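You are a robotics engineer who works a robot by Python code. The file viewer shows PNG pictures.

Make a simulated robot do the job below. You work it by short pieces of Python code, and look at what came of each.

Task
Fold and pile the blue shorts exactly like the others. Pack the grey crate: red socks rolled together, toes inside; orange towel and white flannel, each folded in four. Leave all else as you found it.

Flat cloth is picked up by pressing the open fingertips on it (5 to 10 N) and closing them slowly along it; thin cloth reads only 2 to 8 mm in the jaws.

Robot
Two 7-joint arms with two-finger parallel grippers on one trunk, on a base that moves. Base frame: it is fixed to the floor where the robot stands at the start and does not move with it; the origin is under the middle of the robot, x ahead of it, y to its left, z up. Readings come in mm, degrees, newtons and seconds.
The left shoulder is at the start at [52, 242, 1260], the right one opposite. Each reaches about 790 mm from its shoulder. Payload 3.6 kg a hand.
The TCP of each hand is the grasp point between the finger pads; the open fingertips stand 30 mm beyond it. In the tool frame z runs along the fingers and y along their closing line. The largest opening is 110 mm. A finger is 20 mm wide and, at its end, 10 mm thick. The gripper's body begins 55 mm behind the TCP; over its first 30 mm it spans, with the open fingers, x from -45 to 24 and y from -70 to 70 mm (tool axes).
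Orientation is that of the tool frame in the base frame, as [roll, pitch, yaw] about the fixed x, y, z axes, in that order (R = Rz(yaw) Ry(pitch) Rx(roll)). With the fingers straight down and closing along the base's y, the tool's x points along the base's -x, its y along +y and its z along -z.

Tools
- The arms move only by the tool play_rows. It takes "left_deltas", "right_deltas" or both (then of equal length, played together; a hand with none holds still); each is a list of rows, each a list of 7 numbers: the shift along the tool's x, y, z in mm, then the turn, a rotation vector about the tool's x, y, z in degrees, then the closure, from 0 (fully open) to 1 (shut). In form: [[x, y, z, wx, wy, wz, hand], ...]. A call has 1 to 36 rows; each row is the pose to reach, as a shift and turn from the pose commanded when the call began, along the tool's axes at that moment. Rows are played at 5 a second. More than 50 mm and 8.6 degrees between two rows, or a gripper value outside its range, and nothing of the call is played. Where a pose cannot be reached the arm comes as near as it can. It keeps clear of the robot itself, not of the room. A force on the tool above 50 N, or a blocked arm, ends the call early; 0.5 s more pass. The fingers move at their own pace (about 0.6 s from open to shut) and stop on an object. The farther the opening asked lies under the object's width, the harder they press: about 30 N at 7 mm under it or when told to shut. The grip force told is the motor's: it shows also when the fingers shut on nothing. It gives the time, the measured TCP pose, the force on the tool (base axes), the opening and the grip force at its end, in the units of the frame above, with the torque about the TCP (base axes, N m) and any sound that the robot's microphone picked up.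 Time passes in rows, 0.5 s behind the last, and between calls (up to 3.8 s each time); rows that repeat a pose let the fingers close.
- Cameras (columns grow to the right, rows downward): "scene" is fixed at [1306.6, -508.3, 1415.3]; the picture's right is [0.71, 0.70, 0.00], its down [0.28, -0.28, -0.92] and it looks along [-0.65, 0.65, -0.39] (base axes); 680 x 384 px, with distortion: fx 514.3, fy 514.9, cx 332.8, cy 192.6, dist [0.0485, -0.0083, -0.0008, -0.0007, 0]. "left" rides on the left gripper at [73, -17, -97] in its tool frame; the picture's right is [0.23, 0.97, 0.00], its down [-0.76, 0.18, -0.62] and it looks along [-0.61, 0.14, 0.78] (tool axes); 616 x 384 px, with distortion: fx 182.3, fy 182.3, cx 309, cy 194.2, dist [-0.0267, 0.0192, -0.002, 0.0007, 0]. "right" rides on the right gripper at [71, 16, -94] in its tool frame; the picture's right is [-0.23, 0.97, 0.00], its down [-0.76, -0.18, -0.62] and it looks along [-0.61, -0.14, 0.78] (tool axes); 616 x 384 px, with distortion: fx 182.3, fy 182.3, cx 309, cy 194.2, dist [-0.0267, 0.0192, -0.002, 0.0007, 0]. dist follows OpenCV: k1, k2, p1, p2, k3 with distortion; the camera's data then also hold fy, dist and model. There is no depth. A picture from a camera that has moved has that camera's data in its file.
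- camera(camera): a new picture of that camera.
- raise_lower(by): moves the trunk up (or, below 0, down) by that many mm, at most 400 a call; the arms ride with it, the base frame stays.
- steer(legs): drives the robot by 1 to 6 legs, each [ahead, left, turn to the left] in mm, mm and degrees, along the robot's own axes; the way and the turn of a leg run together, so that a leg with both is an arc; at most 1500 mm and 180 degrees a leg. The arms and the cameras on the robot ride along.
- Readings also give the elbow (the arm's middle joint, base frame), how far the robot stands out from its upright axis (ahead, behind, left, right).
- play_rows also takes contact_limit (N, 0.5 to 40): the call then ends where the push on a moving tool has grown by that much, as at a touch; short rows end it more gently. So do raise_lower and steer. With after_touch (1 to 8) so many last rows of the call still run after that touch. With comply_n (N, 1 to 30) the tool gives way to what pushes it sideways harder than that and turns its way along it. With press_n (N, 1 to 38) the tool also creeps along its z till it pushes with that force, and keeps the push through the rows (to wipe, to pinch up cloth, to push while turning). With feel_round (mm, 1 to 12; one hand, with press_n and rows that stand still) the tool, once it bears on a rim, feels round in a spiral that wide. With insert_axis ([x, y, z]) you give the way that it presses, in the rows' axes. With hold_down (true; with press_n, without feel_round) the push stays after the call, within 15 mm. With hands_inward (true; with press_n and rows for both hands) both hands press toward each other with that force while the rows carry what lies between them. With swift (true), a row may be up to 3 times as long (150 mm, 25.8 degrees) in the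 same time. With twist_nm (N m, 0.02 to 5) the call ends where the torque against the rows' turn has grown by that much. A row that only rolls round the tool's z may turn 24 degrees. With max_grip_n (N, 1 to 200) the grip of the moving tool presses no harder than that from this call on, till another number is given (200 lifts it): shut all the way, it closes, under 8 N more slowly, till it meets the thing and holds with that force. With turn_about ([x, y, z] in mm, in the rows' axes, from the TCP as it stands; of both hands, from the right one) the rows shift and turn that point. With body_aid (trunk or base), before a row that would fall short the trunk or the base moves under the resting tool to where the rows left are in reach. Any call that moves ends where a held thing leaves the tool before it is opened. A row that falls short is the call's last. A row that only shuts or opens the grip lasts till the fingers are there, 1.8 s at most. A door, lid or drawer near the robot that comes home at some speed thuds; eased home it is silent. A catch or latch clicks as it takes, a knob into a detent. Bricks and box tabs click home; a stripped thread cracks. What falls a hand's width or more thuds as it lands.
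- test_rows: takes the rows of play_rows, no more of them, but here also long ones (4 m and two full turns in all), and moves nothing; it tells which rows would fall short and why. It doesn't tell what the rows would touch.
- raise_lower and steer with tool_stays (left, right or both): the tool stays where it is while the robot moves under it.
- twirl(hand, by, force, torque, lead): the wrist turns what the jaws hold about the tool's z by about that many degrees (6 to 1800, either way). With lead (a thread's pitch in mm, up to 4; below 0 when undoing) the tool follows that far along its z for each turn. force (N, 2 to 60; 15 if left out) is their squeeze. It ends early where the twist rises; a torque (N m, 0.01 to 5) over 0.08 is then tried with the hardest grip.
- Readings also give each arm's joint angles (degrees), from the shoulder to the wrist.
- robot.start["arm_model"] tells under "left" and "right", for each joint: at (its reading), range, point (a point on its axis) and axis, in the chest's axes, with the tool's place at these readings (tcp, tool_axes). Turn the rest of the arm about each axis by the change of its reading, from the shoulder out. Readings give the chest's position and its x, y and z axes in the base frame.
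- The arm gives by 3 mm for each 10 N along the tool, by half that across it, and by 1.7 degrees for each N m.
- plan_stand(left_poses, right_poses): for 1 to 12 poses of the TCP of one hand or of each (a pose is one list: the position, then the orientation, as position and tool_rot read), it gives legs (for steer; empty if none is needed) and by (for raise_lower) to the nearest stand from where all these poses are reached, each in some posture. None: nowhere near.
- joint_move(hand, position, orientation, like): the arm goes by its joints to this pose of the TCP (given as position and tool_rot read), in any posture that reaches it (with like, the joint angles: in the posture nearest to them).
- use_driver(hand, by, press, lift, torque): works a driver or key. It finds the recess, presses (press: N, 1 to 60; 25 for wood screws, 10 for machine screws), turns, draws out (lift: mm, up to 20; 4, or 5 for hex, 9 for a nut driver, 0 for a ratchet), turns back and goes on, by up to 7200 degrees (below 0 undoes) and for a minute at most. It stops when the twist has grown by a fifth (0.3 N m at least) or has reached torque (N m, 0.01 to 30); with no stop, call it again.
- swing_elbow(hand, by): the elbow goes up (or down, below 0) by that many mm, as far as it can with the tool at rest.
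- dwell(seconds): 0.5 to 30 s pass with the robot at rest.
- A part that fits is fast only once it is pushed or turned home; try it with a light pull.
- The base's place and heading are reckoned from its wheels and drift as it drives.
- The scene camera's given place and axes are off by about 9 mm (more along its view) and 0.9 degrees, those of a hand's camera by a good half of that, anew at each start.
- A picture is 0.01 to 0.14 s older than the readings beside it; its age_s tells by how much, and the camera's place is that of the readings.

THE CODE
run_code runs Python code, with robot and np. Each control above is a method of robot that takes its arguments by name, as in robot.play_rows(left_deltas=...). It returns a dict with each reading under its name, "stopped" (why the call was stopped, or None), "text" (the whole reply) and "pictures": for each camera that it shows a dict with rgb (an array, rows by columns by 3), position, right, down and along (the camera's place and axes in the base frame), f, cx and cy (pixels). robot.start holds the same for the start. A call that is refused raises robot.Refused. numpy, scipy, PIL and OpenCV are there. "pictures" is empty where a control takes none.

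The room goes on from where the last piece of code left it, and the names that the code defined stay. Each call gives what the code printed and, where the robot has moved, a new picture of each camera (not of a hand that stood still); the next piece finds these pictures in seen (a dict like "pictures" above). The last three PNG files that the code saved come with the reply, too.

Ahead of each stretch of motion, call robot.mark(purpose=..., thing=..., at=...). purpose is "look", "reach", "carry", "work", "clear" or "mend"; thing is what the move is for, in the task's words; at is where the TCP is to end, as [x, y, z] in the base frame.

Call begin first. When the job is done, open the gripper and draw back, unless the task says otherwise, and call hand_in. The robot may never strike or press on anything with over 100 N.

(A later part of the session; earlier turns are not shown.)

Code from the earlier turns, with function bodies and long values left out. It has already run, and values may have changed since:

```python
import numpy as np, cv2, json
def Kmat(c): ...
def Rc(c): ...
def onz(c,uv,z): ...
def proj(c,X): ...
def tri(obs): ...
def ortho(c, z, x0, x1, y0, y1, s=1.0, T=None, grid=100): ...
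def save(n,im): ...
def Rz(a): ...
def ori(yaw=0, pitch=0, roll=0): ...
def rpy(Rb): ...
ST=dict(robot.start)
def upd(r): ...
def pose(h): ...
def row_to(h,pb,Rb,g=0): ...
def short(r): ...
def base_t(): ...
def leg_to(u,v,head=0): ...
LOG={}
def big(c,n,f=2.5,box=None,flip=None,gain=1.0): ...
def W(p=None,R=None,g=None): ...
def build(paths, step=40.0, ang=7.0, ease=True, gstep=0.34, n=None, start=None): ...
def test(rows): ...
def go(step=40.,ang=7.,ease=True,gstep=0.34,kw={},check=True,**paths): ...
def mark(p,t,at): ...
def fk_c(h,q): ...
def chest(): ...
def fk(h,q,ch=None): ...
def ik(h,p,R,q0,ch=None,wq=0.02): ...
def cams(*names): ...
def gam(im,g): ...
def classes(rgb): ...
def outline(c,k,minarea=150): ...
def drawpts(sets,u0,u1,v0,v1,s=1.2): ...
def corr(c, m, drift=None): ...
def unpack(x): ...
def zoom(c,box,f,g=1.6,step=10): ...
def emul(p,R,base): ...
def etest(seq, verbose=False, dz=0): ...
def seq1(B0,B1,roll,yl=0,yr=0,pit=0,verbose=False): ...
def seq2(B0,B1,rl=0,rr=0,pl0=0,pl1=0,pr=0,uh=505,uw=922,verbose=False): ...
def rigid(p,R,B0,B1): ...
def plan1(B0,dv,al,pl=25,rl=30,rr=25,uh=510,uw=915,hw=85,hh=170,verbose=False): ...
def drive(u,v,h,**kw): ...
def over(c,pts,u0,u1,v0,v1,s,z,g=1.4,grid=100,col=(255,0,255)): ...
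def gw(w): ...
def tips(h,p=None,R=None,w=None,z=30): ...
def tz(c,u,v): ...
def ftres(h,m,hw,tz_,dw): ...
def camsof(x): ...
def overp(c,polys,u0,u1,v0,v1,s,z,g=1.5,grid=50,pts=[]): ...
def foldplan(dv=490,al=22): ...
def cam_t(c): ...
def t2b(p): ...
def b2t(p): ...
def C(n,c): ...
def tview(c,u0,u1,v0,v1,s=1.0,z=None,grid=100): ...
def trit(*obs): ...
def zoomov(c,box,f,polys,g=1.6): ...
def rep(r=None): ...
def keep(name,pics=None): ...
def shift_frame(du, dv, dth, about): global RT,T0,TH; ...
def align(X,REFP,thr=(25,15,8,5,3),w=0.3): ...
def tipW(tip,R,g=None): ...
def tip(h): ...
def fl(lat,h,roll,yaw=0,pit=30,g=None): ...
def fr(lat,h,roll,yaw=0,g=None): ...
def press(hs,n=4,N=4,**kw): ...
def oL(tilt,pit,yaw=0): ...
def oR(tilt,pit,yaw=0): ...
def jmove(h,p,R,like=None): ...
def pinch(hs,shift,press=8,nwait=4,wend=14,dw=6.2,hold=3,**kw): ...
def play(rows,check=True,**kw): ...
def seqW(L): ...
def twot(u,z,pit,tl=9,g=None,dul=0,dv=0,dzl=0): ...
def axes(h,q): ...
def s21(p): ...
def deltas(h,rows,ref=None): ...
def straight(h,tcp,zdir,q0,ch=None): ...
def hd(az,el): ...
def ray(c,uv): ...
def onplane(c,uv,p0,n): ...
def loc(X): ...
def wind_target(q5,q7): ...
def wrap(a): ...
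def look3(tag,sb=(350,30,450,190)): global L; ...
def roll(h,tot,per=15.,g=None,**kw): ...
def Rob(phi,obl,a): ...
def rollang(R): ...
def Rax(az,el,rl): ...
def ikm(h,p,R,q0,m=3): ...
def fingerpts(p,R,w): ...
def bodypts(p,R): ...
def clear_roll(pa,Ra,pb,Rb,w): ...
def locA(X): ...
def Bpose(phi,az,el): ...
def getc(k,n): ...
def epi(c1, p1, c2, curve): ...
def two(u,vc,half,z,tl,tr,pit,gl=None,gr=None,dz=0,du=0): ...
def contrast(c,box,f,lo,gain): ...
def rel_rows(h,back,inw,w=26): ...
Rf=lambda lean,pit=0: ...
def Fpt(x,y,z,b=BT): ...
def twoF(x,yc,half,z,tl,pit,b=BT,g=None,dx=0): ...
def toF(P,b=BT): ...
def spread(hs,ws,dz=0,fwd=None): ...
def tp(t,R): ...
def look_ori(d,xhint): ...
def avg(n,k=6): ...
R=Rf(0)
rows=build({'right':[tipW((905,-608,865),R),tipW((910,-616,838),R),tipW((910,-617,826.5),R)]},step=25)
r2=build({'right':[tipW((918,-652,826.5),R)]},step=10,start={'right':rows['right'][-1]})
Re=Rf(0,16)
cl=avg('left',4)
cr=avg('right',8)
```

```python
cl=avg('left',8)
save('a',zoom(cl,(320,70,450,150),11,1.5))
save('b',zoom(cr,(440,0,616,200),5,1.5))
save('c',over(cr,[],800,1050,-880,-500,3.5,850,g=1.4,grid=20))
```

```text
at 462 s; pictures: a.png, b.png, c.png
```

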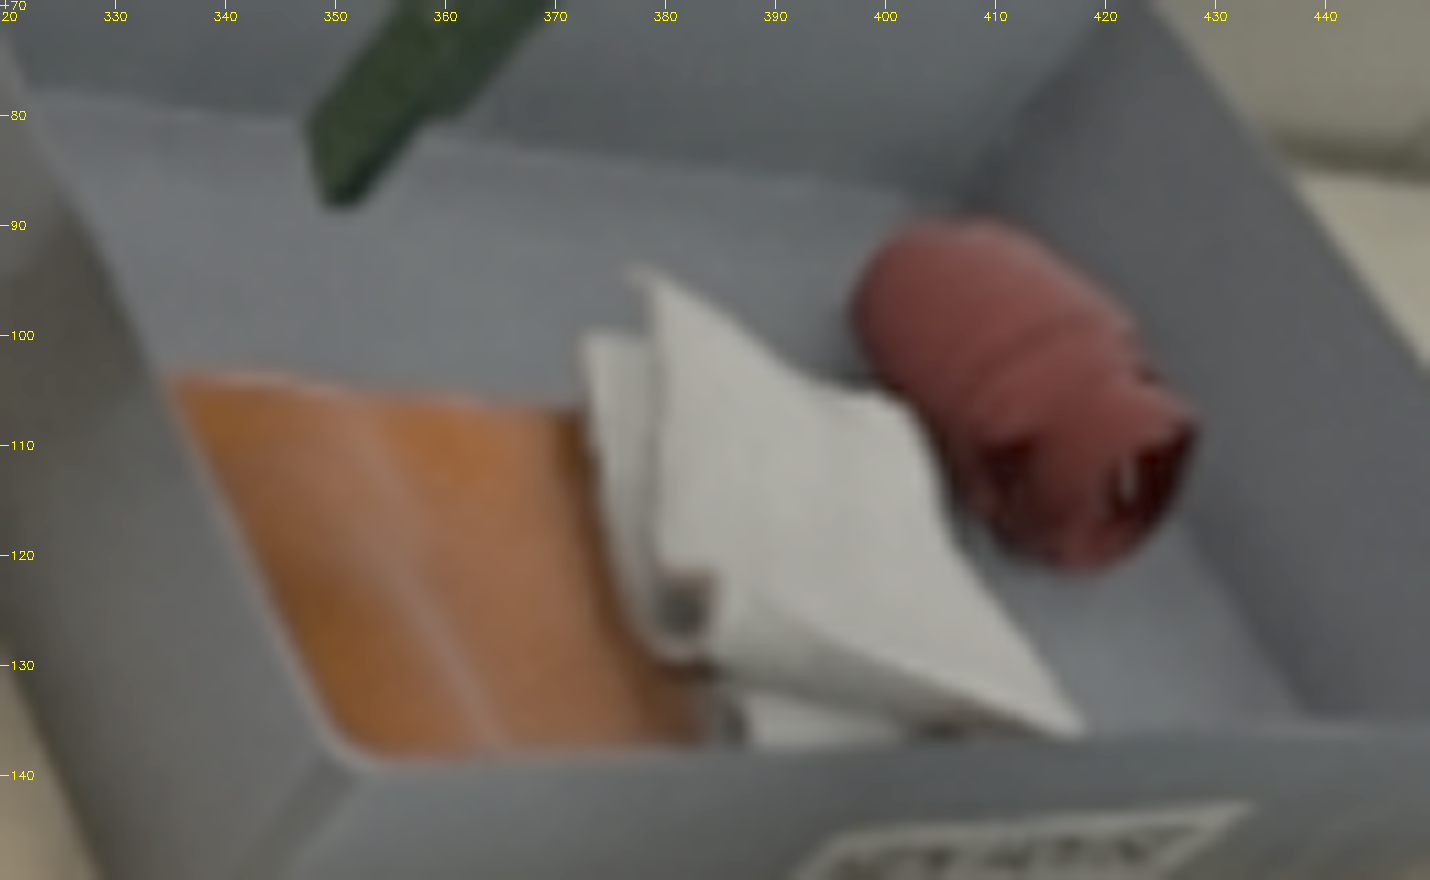

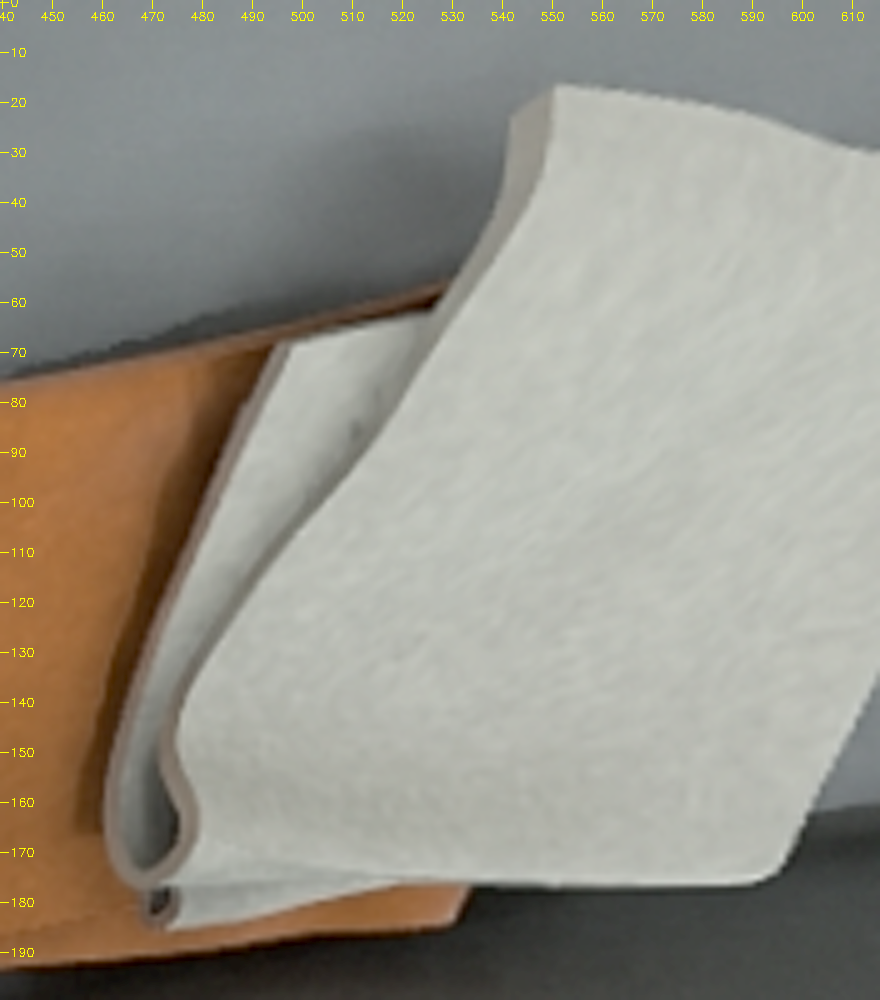

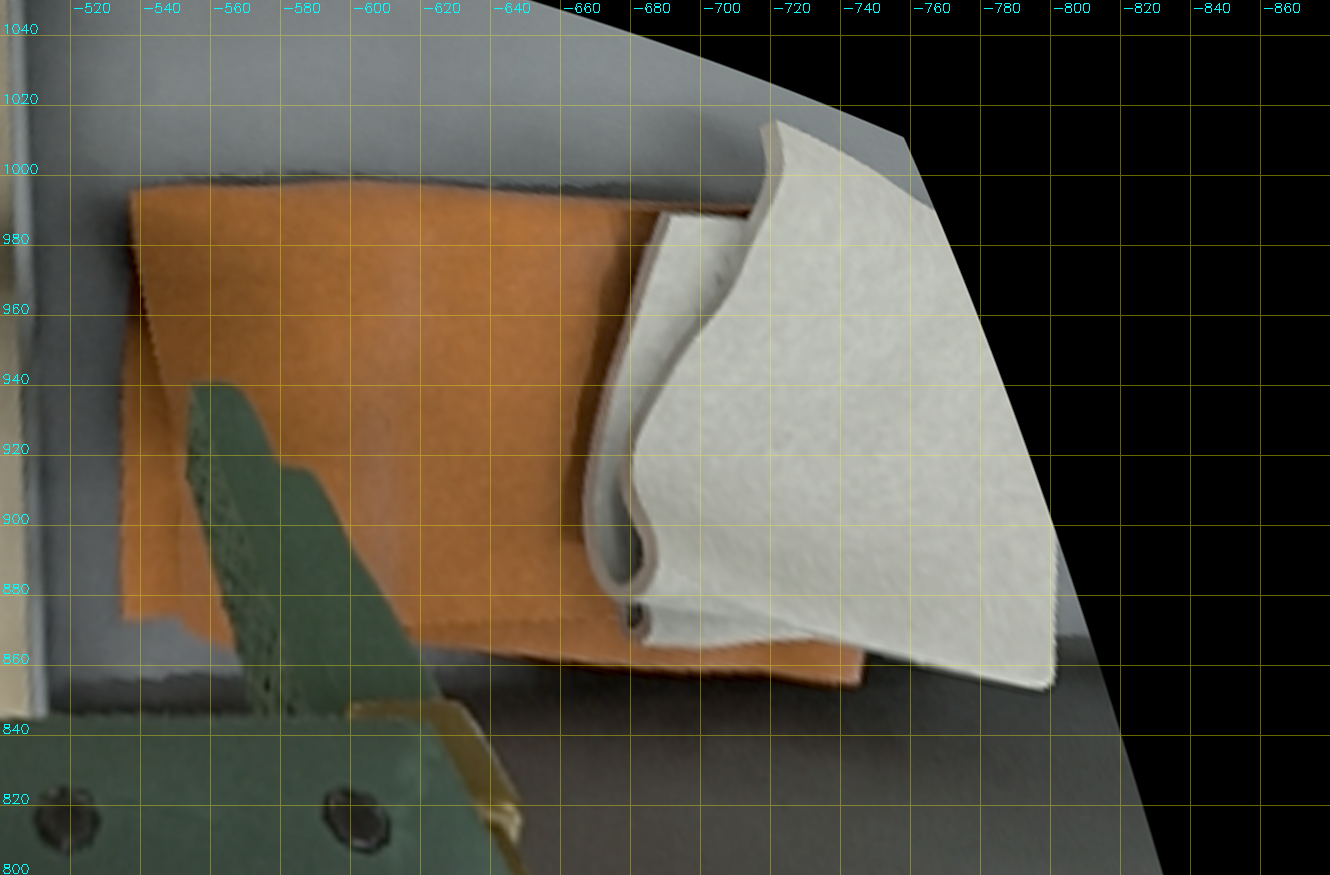

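```python
for n,a,b in [('top far',(378,94),(548,18)),('2nd far',(373,100),(497,68)),('upper loop bottom',(382,129),(465,174)),('upper loop top',(384,122),(478,161)),('lower loop',(386,135),(471,181)),('apex near',(418,135),(594,175))]:
    print(n,trit((cl,a),(cr,b)))
c27=LOG['n27']['right']
print('2nd far',trit((c27,(341,59)),(cr,(497,68))))
print('apex near',trit((c27,(496,216)),(cr,(594,175))))
print('towel far corner',trit((c27,(125,107)),(cr,(340,102))))
print('L2 corner',trit((c27,(228,227)),(cr,(353,201))))
```

```text
top far (array([1007.8, -712. ,  876. ]), [[-4.4, 0.7], [27.5, -3.6]])
2nd far (array([ 984.5, -685.4,  872.2]), [[-3.8, 0.4], [16.0, 0.9]])
upper loop bottom (array([ 882.6, -675.5,  861.2]), [[-3.5, 0.6], [9.2, 3.0]])
upper loop top (array([ 898.7, -682.1,  870.6]), [[-3.9, 0.7], [11.8, 3.2]])
lower loop (array([ 868. , -689.1,  853.5]), [[-3.6, 0.6], [9.3, 3.1]])
apex near (array([ 855.2, -798. ,  866. ]), [[-4.3, 1.4], [23.2, 3.6]])
2nd far (array([ 989. , -691.3,  849.1]), [[-0.1, -0.6], [0.0, 0.3]])
apex near (array([ 853.2, -803. ,  850.3]), [[-2.7, -1.1], [3.4, 0.3]])
towel far corner (array([ 995.9, -540.7,  820.6]), [[-1.2, -1.3], [0.1, 0.8]])
L2 corner (array([ 854. , -539.7,  811.3]), [[-0.4, -0.5], [0.3, 0.4]])
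at 462 s; pictures: none, as the robot has not moved
```

```python
Re=Rf(0,14)
pl,Rl=pose('left')
mark('clear','white flannel',tp((690,-740,1060),Re))
r=go(step=42,ang=8,right=[tipW((850,-570,1010),Rf(0,15),0.0),tipW((690,-740,1060),Re,0.0)],left=[W(pl,Rl,0.0),W(pl,Rl,0.0)])
cl=avg('left',6); cr=avg('right',6); LOG['n29']={'left':cl,'right':cr}
save('a',zoom(cr,(120,0,500,230),4,1.7))
save('b',over(cr,[],400,900,-1000,-520,2.5,845,g=1.8,grid=50))
save('c',zoom(cl,(310,40,540,290),5,1.6))
print(tip('right'),ST['left_grip_width'],ST['right_grip_width'])
```

```text
[ 690.70935862 -739.9353071  1059.20454859] 110.0 109.8
at 464 s; pictures: scene, right, left, a.png, b.png, c.png
```

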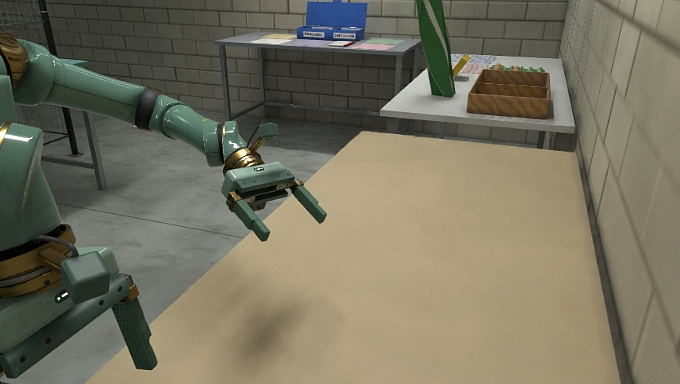

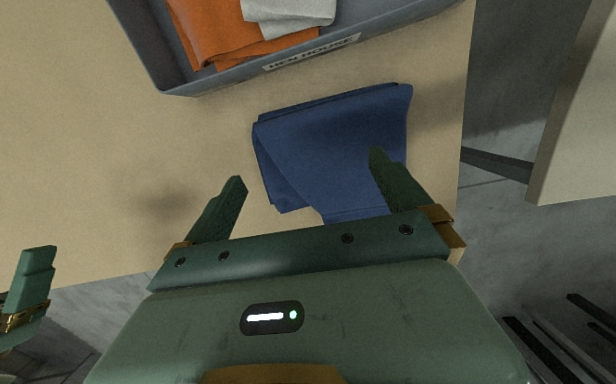

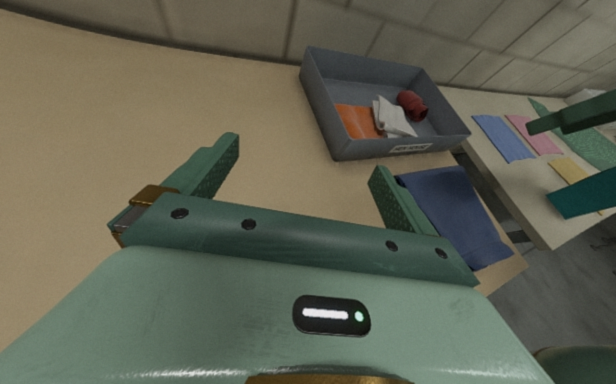

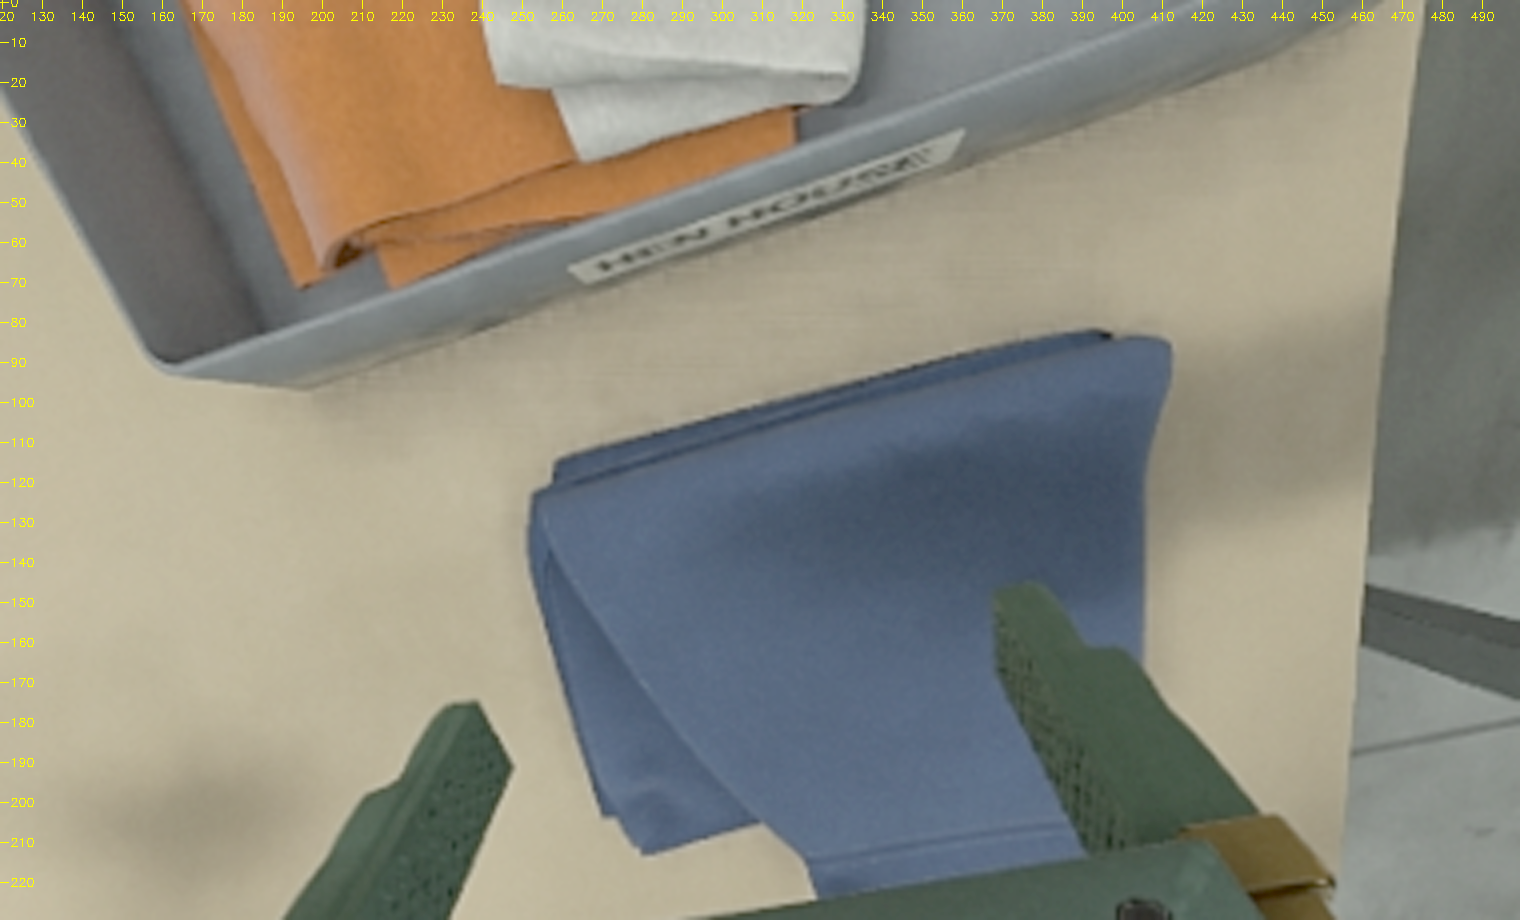

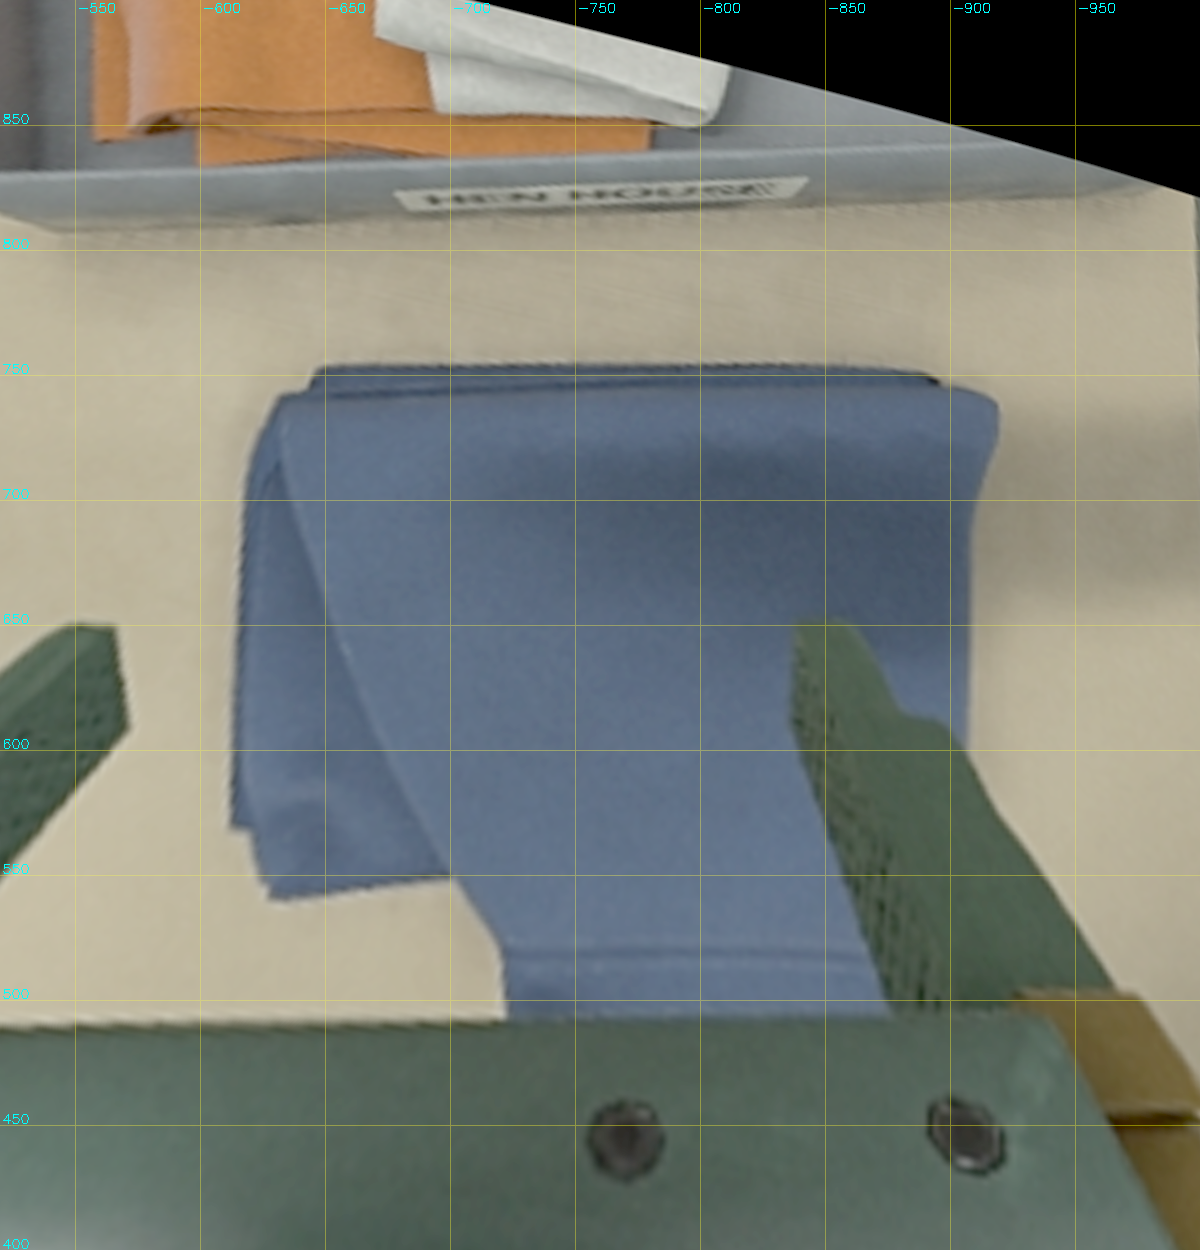

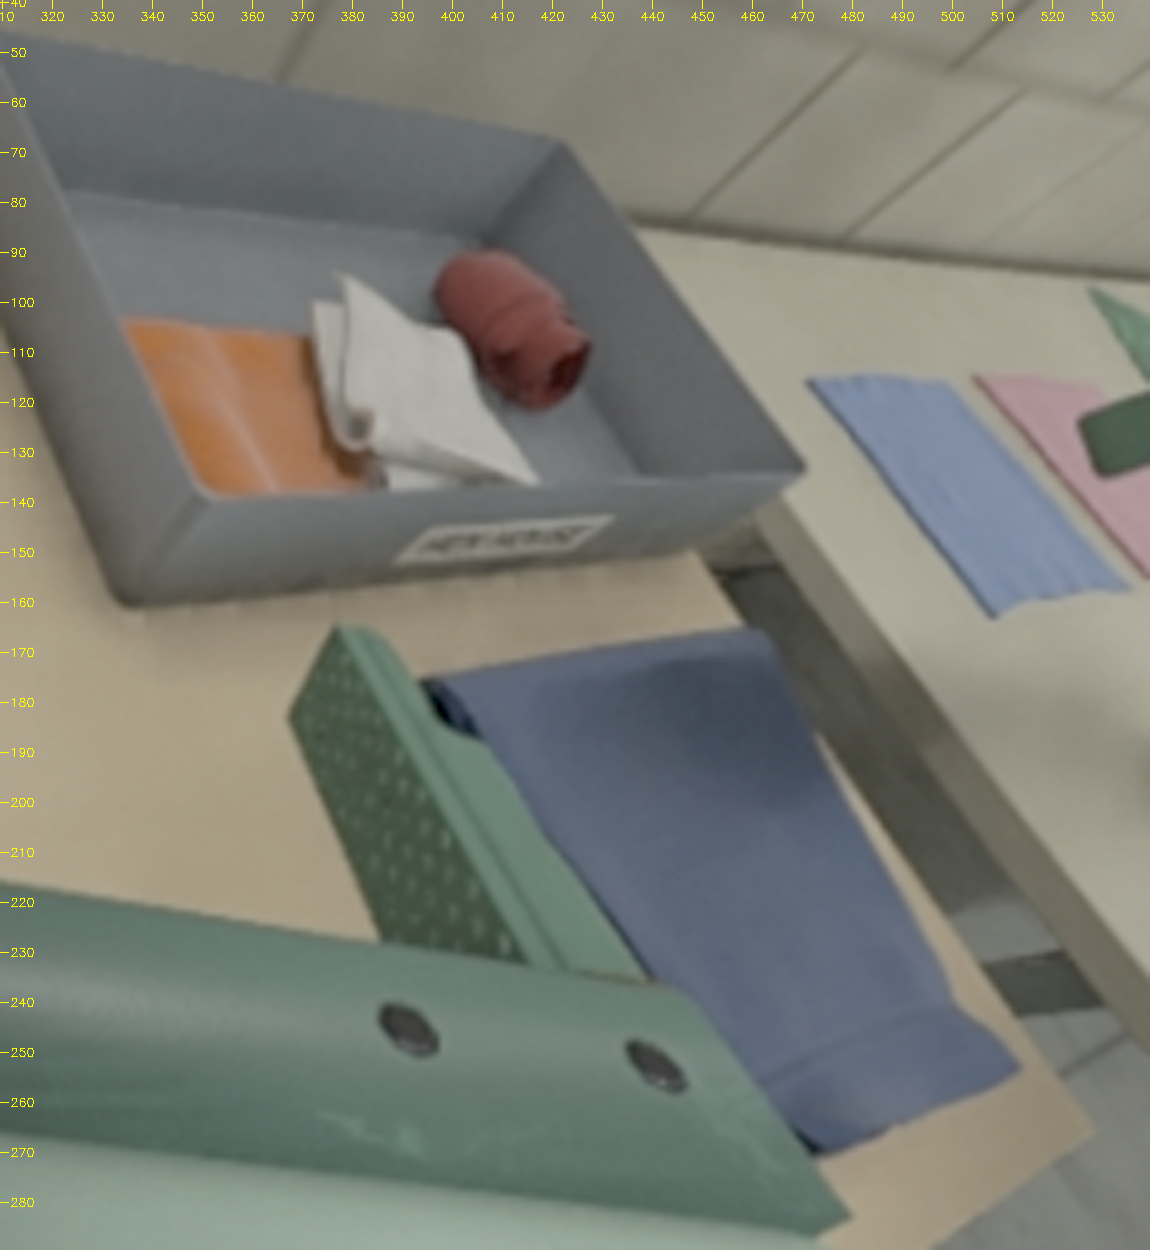

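```python
cr=avg('right',16)
save('a',zoom(cr,(180,15,330,90),10,1.3))
g=cr['rgb'][35:85,185:285,0].astype(float); lo,hi=np.percentile(g[g>100],[2,99]); g=np.clip((g-lo)/(hi-lo),0,1)*255
save('b',cv2.resize(np.dstack([g]*3).astype(np.uint8),None,fx=15,fy=15,interpolation=cv2.INTER_CUBIC))
print(cr['position'])
for n,px,z in [('L2',(195,71),812),('L4',(218,71),812),('L1',(202,66),818),('inner fold',(318,30),825),('fl up',(244,19),850),('fl low',(265,40),832)]: print(n,onz(cr,px,z).round(0))
```

```text
[ 733.96781409 -765.77366023 1207.6854957 ]
L2 [ 854. -542.  812.]
L4 [ 844. -586.  812.]
L1 [ 856. -562.  818.]
inner fold [ 853. -781.  825.]
fl up [ 885. -672.  850.]
fl low [ 860. -692.  832.]
at 464 s; pictures: a.png, b.png
```

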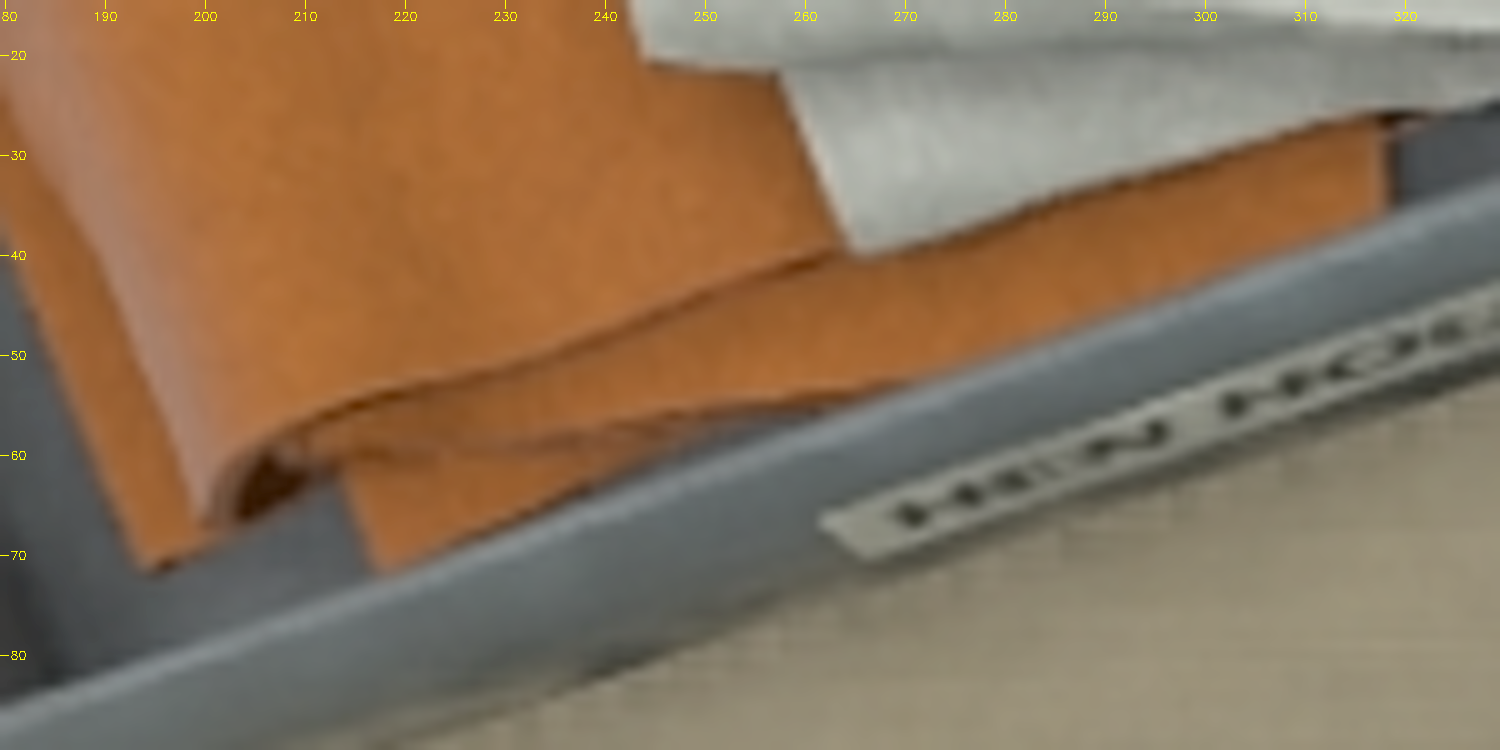

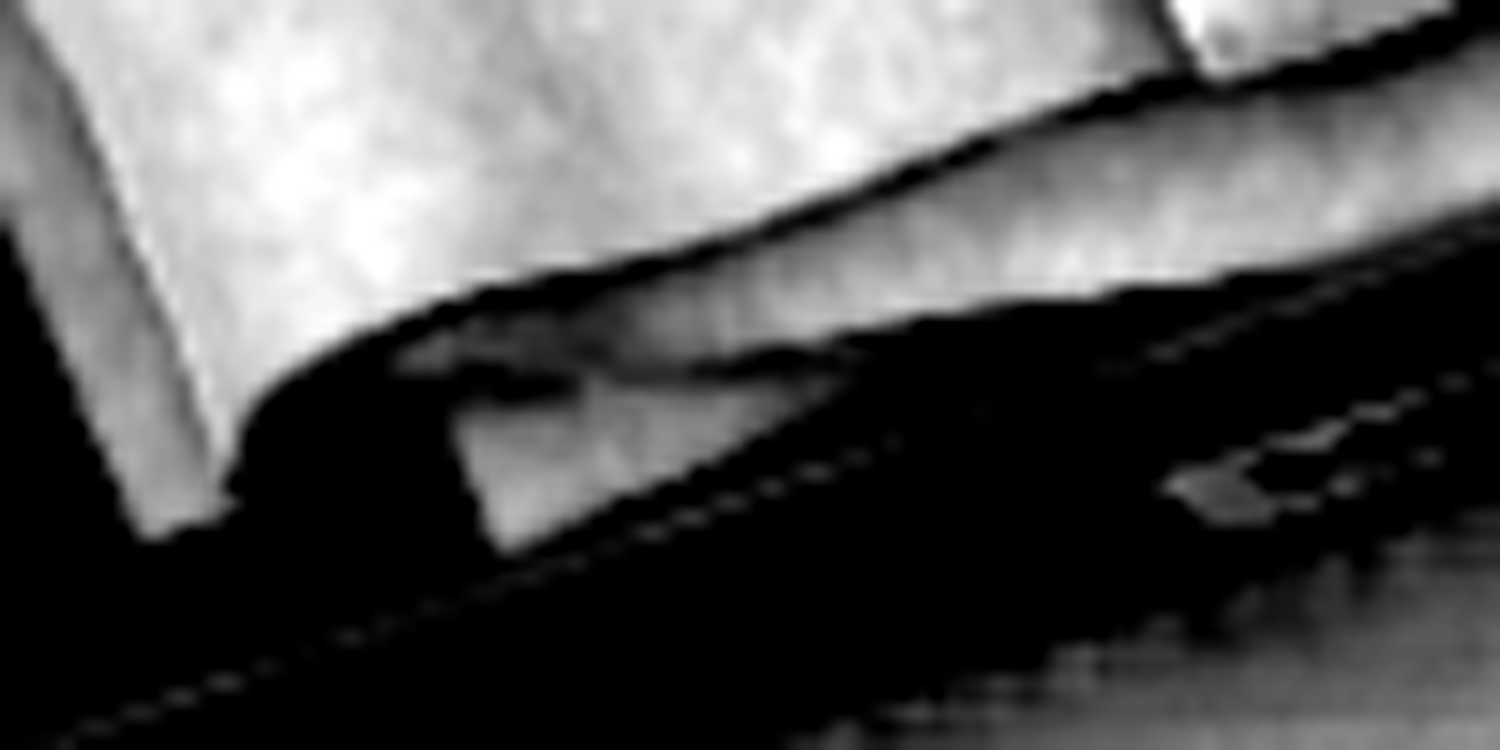

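Request:
hand_in()

```text
Handed in.
```

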